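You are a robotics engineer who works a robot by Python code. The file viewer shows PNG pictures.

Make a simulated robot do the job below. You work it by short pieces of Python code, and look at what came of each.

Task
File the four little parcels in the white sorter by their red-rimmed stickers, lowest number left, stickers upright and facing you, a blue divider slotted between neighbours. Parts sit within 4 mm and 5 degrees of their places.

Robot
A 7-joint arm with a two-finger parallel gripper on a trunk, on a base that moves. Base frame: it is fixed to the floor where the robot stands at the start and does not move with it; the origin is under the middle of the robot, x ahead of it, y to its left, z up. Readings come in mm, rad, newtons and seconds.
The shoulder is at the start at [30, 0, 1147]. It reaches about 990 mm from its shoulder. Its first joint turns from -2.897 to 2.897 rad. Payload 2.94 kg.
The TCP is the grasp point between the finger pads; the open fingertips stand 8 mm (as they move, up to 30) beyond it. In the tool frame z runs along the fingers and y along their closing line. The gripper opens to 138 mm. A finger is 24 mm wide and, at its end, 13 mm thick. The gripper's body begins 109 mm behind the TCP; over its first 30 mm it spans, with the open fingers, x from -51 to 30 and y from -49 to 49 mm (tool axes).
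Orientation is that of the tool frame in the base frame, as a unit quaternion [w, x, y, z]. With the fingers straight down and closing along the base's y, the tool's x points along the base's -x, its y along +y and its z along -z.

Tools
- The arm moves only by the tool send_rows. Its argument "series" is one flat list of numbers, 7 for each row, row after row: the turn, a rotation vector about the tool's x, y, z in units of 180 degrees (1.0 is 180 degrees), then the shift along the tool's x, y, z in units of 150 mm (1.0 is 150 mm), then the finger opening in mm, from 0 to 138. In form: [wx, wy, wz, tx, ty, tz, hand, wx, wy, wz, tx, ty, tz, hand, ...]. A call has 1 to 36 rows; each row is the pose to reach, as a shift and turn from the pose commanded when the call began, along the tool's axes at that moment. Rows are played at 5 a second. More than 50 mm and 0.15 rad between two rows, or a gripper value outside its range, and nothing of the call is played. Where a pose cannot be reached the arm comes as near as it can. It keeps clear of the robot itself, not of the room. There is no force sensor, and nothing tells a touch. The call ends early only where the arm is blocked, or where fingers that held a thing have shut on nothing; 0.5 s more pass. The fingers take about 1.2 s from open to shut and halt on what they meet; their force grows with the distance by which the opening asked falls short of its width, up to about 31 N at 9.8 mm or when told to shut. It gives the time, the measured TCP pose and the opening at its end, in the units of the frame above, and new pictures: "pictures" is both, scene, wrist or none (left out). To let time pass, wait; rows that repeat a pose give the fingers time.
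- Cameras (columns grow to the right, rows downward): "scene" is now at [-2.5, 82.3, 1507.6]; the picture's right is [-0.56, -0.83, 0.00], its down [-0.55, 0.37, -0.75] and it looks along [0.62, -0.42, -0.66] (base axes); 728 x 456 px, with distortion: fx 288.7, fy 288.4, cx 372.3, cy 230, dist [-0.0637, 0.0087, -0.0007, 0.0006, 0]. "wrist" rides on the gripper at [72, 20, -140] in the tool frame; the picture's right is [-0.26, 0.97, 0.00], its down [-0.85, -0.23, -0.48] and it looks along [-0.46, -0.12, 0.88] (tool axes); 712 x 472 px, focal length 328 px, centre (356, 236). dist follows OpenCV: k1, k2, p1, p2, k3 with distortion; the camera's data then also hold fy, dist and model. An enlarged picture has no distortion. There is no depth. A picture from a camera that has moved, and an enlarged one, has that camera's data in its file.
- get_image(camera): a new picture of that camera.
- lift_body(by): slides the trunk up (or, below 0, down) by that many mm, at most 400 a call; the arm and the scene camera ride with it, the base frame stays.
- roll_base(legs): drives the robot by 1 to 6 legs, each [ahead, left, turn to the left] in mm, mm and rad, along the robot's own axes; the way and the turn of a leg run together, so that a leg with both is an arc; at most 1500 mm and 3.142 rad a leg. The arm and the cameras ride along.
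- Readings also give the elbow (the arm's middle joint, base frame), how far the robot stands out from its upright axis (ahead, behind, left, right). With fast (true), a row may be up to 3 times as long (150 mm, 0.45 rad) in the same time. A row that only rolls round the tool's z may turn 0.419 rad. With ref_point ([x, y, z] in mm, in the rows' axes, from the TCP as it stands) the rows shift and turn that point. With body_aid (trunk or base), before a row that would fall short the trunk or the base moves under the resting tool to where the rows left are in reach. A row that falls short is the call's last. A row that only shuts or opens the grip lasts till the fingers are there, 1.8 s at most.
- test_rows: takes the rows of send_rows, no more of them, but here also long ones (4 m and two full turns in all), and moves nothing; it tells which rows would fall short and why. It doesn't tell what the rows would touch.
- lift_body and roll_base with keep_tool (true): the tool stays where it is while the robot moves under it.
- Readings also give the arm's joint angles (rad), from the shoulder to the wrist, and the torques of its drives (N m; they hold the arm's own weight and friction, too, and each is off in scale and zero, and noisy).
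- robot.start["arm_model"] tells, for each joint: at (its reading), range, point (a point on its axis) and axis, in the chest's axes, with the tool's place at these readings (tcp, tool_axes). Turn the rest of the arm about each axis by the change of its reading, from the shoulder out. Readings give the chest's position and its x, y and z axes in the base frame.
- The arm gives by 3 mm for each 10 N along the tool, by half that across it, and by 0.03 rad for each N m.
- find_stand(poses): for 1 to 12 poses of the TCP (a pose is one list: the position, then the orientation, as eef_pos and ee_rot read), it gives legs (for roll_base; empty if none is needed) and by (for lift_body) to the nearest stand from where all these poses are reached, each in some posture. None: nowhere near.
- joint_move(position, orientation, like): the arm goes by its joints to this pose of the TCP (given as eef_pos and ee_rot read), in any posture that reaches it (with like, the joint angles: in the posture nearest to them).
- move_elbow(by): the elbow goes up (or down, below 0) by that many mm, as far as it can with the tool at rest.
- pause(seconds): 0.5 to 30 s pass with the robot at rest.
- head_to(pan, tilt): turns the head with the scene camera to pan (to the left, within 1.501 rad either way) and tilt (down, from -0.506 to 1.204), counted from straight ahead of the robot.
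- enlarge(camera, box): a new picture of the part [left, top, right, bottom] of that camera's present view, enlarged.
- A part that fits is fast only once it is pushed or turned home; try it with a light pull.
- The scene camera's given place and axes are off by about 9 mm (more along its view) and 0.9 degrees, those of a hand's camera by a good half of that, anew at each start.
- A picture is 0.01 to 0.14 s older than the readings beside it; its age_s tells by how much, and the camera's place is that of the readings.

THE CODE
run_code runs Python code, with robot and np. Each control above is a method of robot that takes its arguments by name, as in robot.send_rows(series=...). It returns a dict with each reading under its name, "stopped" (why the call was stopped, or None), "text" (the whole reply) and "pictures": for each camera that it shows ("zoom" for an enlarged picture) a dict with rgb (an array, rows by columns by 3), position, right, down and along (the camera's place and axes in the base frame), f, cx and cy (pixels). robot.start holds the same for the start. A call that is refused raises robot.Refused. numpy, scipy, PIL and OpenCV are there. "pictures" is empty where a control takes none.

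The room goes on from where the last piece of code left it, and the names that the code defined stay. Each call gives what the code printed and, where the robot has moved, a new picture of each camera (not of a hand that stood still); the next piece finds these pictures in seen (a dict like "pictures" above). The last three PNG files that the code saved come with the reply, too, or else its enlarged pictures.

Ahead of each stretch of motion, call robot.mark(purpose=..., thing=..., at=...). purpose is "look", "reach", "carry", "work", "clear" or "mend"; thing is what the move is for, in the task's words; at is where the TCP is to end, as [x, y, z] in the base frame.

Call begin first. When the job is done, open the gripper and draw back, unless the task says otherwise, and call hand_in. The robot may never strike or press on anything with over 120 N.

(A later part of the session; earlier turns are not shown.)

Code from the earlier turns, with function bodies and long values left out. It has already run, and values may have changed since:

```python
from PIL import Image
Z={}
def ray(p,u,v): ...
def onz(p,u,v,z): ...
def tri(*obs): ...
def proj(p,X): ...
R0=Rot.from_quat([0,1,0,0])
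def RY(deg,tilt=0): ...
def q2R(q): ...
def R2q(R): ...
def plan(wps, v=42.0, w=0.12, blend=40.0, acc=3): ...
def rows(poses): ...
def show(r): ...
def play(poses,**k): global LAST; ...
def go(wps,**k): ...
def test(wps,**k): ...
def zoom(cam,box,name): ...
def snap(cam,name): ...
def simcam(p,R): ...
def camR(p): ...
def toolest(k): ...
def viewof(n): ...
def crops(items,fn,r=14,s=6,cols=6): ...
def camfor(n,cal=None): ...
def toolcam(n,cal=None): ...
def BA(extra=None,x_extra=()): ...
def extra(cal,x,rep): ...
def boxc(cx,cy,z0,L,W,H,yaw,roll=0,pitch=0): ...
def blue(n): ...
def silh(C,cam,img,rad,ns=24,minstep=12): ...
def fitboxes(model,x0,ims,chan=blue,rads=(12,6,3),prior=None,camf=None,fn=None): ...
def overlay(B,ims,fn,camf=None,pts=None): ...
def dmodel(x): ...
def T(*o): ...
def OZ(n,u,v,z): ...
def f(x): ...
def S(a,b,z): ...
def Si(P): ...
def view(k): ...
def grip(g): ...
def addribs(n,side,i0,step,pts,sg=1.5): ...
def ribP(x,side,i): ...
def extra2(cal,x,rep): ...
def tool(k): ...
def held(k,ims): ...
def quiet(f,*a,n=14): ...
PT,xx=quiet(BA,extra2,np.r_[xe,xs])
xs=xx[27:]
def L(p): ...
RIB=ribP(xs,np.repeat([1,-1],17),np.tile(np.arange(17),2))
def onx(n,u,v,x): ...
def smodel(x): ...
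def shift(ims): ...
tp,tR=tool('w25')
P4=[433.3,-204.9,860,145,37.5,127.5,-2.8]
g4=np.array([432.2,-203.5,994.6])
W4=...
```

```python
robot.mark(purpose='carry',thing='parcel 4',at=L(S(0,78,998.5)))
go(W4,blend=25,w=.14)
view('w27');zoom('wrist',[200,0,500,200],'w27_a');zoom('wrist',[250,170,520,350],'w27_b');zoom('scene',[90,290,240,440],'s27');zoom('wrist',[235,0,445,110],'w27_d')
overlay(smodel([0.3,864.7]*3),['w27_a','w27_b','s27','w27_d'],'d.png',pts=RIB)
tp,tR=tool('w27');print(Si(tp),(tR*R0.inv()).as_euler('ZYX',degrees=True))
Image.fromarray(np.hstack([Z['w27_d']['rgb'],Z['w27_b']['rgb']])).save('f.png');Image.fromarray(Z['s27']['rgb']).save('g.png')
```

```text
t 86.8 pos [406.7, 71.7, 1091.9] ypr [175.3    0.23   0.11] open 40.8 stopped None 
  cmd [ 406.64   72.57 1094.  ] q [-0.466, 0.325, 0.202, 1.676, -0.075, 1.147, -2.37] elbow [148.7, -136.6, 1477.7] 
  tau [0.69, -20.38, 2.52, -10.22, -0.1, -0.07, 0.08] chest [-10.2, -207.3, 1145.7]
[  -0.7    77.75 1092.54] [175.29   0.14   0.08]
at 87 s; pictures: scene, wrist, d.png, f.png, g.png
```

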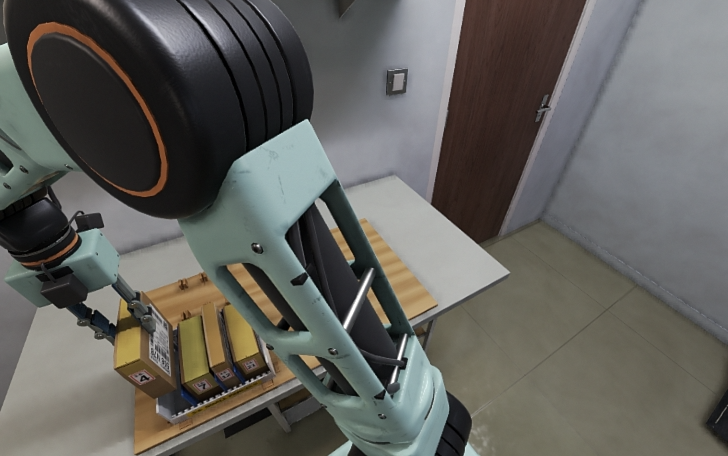

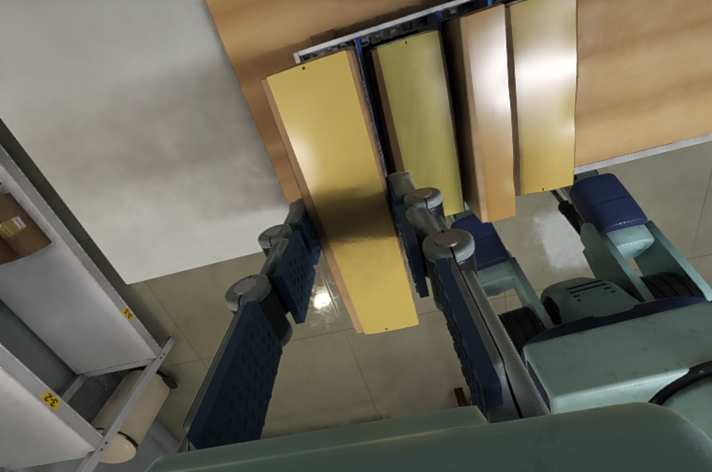

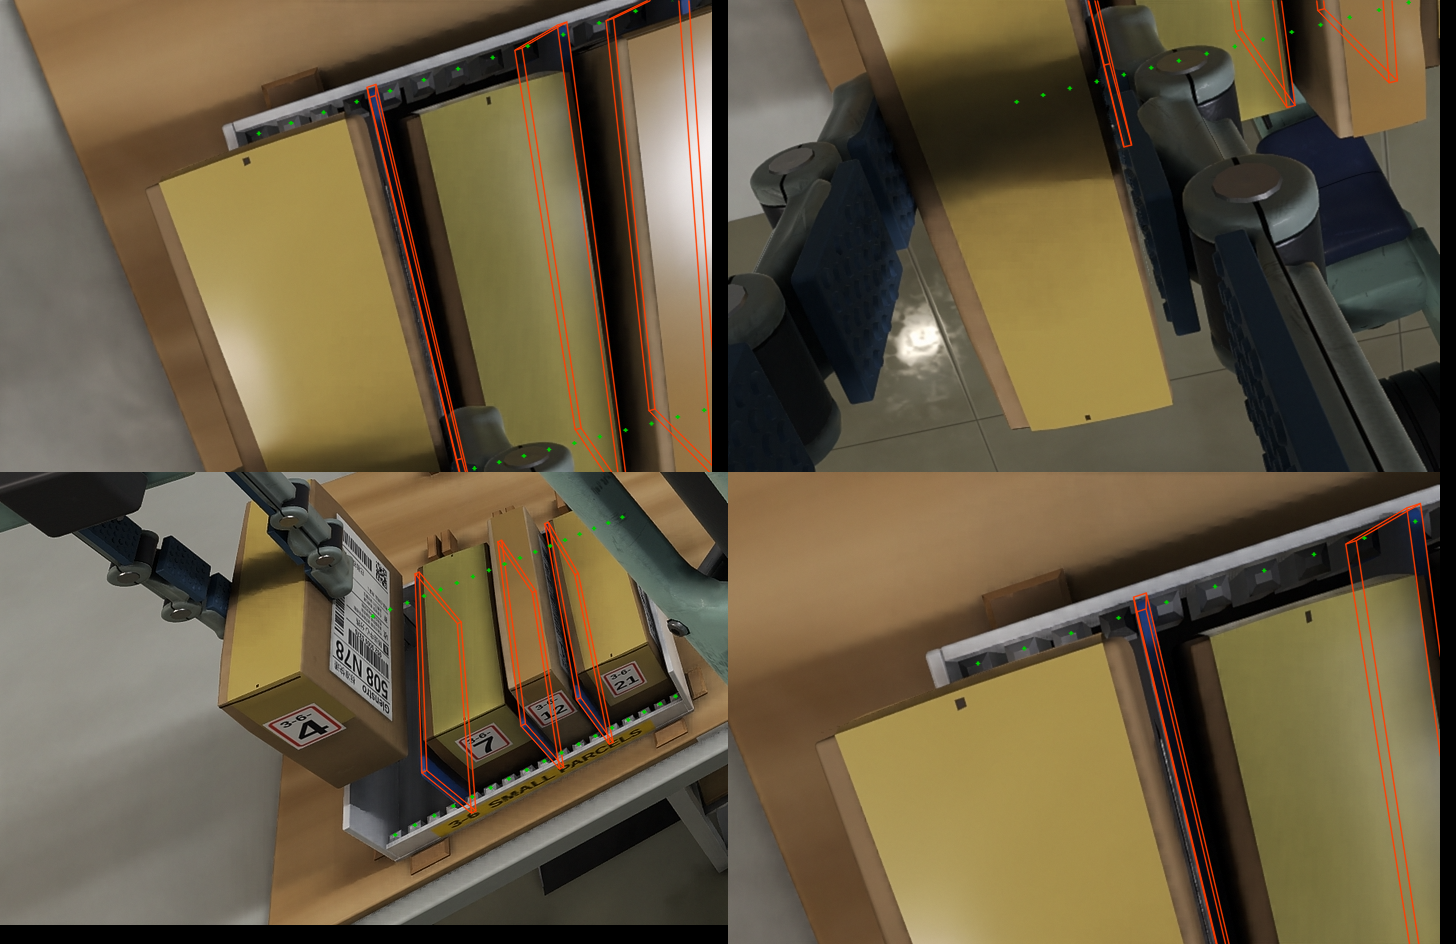

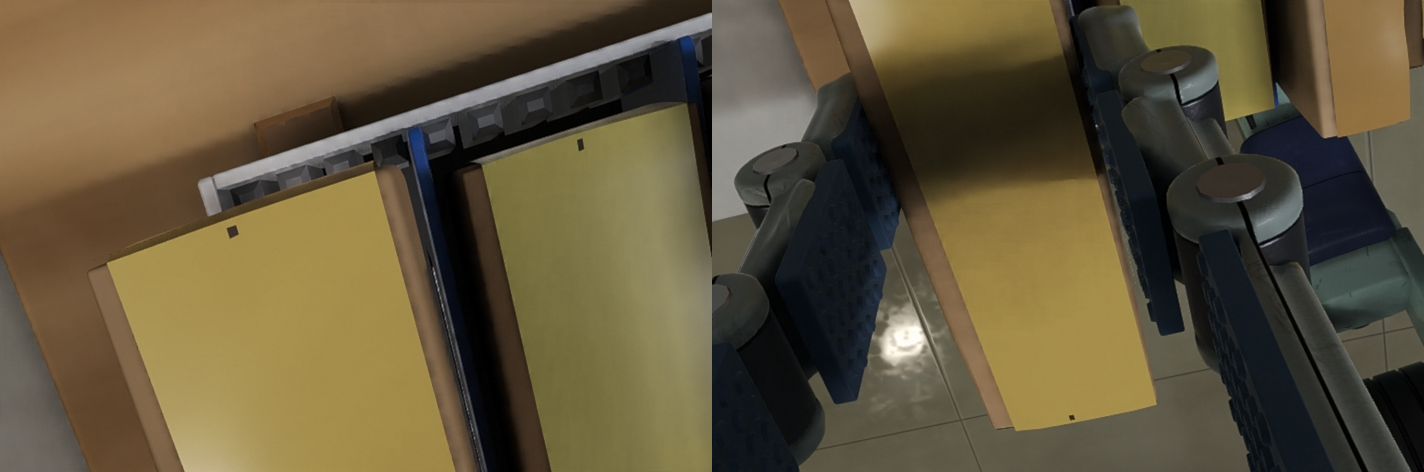

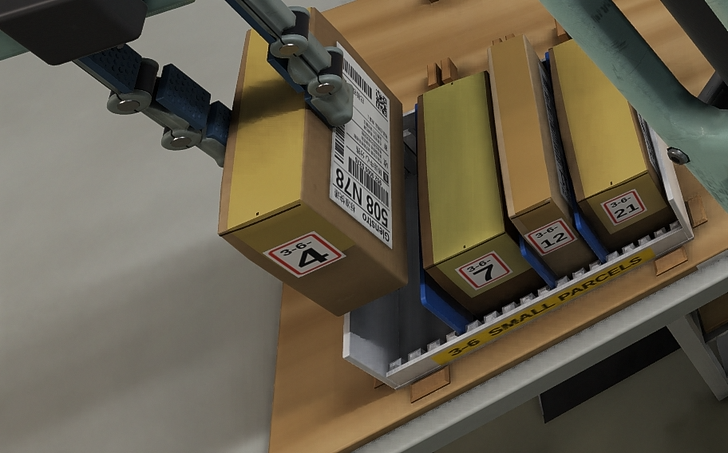

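```python
zt=tp[2]-6.2
print('wrist top',Si(np.array([OZ('w27_d',87,271,zt),OZ('w27_d',398,167,zt),OZ('w27_b',281,428,zt),OZ('w27_b',445,404,zt)])))
print('wrist bottom BR',Si(OZ('w27_d',407,178,zt-127)))
print('ribs',Si(np.array([OZ('w27_d',u,v,xs[4]) for u,v in[(439,136),(487,120),(536,104)]])),Si(OZ('w27_d',196,181,PT['sBL'][2])),Si(PT['sBL']))
print('scene top FL FR',Si(OZ('s27',218,233,zt)),Si(OZ('s27',303,199,zt)),'bottom FL FR',Si(OZ('s27',338,317,zt-127)),Si(OZ('s27',408,283,zt-127)))
print('dot',Si(T(('w27_b',360,417.5),('s27',257,214))))
```

```text
wrist top [[  71.41   95.81 1086.34]
 [  71.8    57.76 1086.34]
 [ -70.8    95.9  1086.34]
 [ -73.44   58.55 1086.34]]
wrist bottom BR [ 71.77  57.72 959.34]
ribs [[ 78.62  48.12 918.56]
 [ 78.71  36.21 918.56]
 [ 78.73  24.21 918.56]] [ 84.7  105.5  933.29] [ 85.69 104.24 933.29]
scene top FL FR [ -74.91   94.73 1086.34] [ -75.36   57.32 1086.34] bottom FL FR [-74.12  96.63 959.34] [-73.08  57.82 959.34]
dot [ -72.78   78.02 1086.06]
at 87 s; pictures: none, as the robot has not moved
```

```python
go([(S(-0.7,79.1,1088),RY(175.3),29,7),(S(-0.7,79.1,1050),RY(175.3),29,10),(S(-0.7,79.1,1011),RY(175.3),29,14),(S(-0.7,79.1,998.6),RY(175.3),29,9)],blend=1,acc=2)
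view('w28');zoom('wrist',[200,0,500,200],'w28_a');zoom('scene',[120,285,280,435],'s28')
tp,tR=tool('w28');print(Si(tp))
```

```text
t 89.2 pos [409.7, 72.3, 998.6] ypr [175.3    0.12   0.11] open 40.8 stopped None 
  cmd [407.03  73.64 998.6 ] q [-0.466, 0.442, 0.201, 1.794, -0.113, 0.916, -2.342] elbow [180.8, -118.7, 1457.9] 
  tau [0.75, -19.31, 3.26, -7.67, 0.09, 0.01, 0.16] chest [-10.3, -207.4, 1145.8]
[  1.28  78.59 998.79]
at 89 s; pictures: scene, wrist, 201_zoom.png, 202_zoom.png
```

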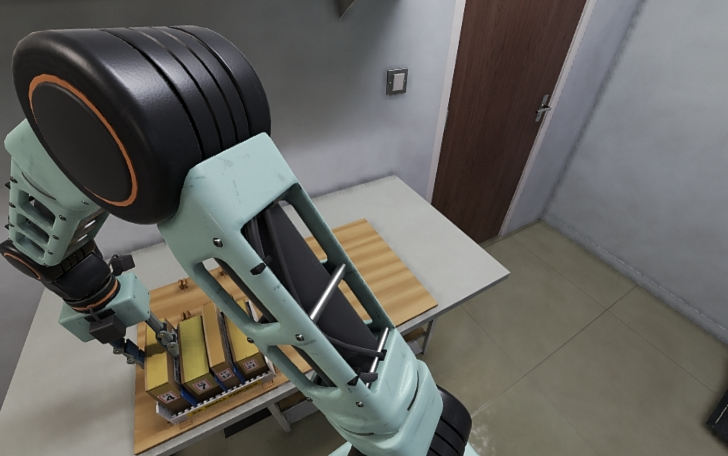

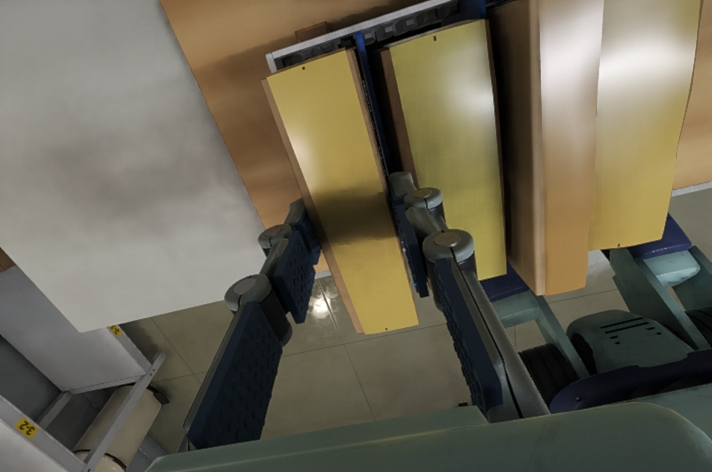

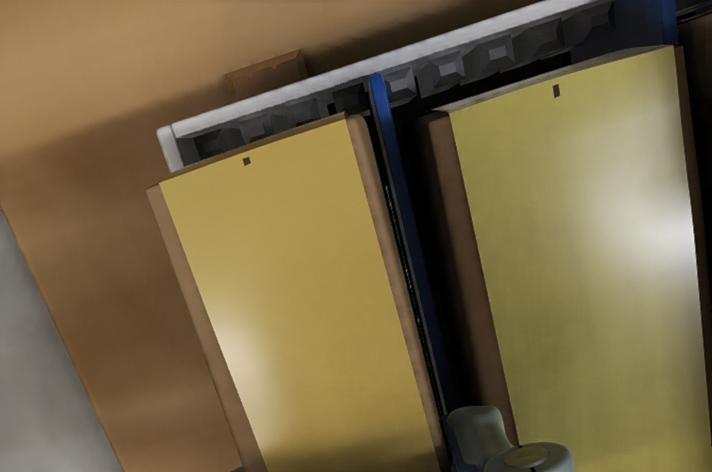

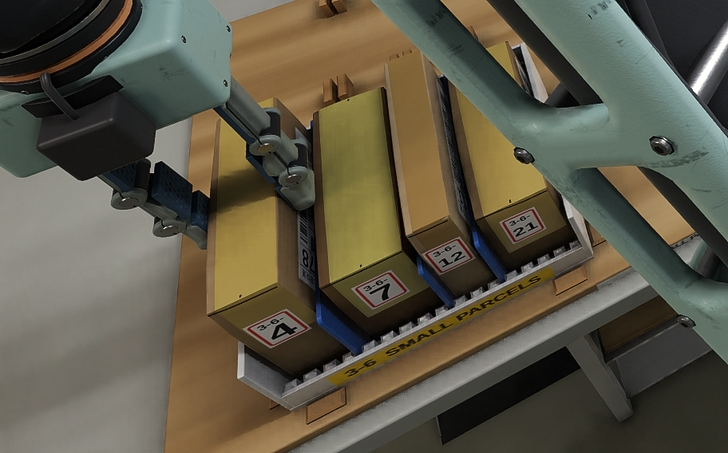

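```python
robot.mark(purpose='clear',thing='parcel 4',at=L(S(-0.7,79.1,1170)))
grip(55)
go([(S(-0.7,79.1,1040),RY(175.3),58,25),(S(-0.7,79.1,1170),RY(175.3),110,38)],blend=0)
view('w29');zoom('scene',[125,280,290,435],'s29');zoom('wrist',[260,0,560,200],'w29_a')
BX=[boxc(*S(0,b,864.5),l,w,h,xs[2]) for b,l,w,h in[(78,145,37.5,127.5),(24,140,49,101),(-24,149,27,121.5),(-72,142,49,97.3)]]
overlay(BX,['s29','w29_a'],'d.png',pts=RIB);overlay(smodel([0.3,864.7]*3),['s29','w29_a'],'e.png')
Image.fromarray(Z['s29']['rgb']).save('g.png')
```

```text
t 90.0 pos [408.4, 72.9, 999.5] ypr [175.3    0.12   0.11] open 55.2 stopped None 
  cmd [407.03  73.64 998.6 ] q [-0.466, 0.443, 0.202, 1.794, -0.113, 0.916, -2.342] elbow [182.7, -119.9, 1457.4] 
  tau [1.06, -20.5, 2.38, -7.45, -0.21, -0.02, 0.1] chest [-10.4, -207.3, 1145.8]
t 92.1 pos [407.1, 75.2, 1170.1] ypr [175.3    0.01   0.23] open 110.4 stopped None 
  cmd [ 407.03   73.64 1170.  ] q [-0.435, 0.284, 0.248, 1.51, -0.073, 1.36, -2.37] elbow [136.3, -143.4, 1481.3] 
  tau [0.62, -18.44, 2.27, -9.61, -0.1, -0.04, 0.02] chest [-10.3, -207.3, 1145.7]
at 92 s; pictures: scene, wrist, d.png, e.png, g.png
```

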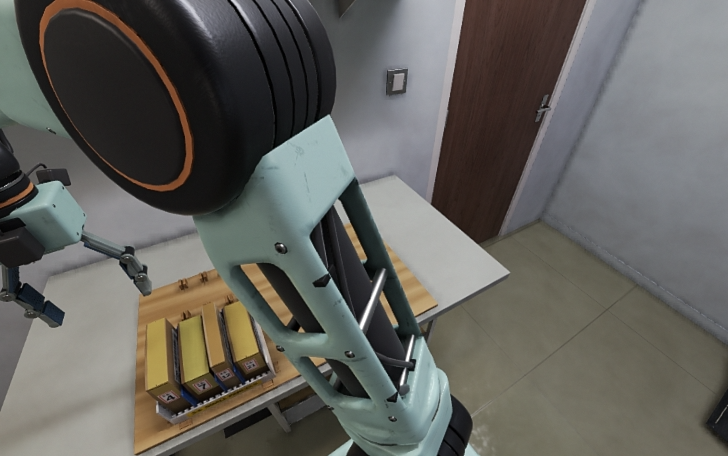

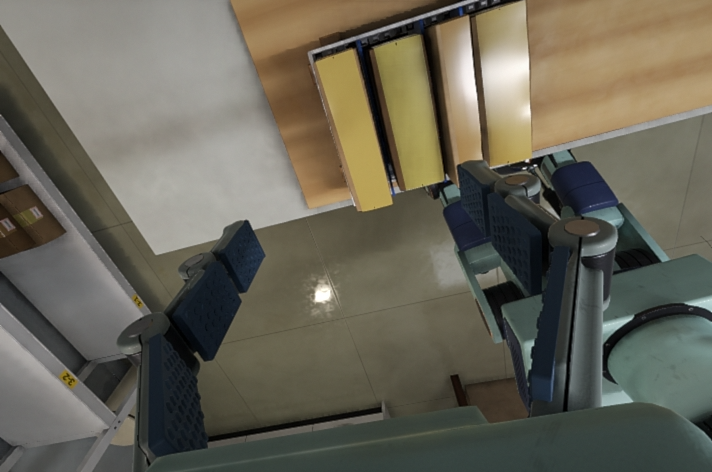

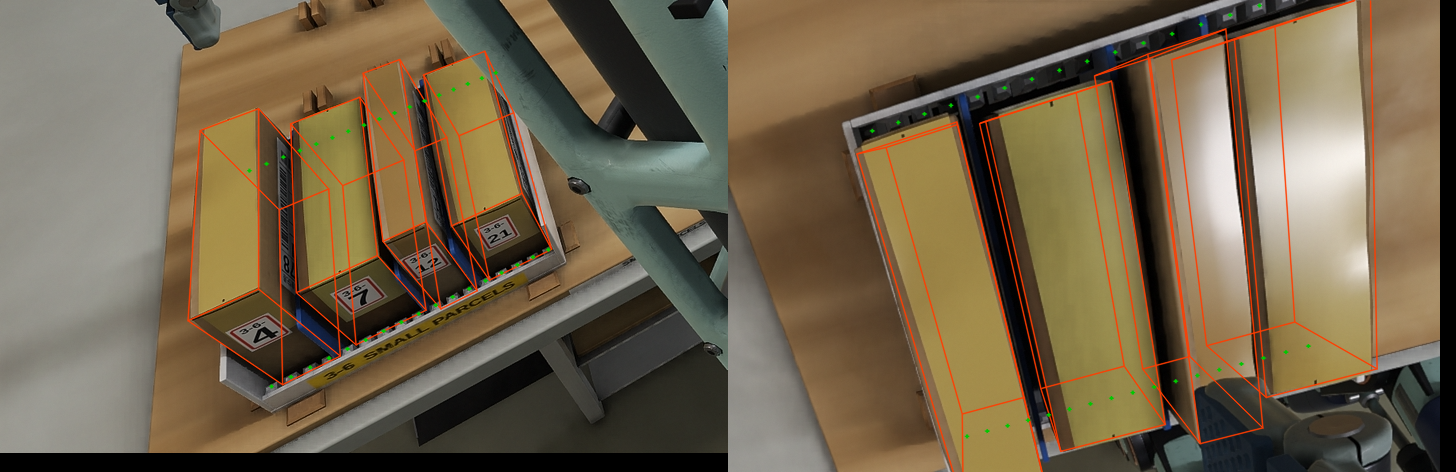

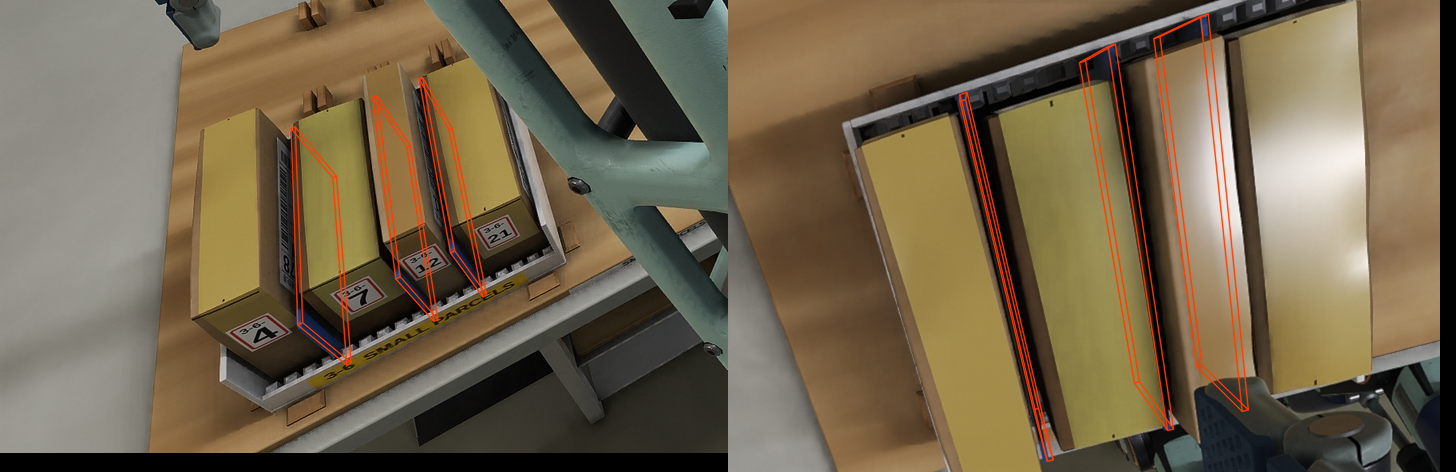

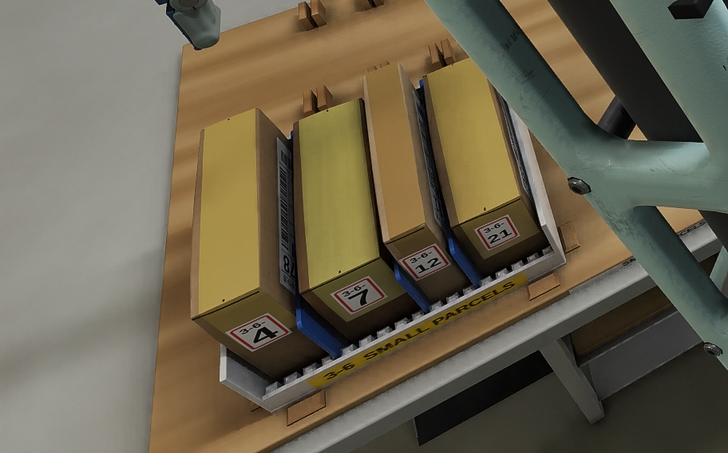

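Request:
hand_in()

```text
Handed in.
```

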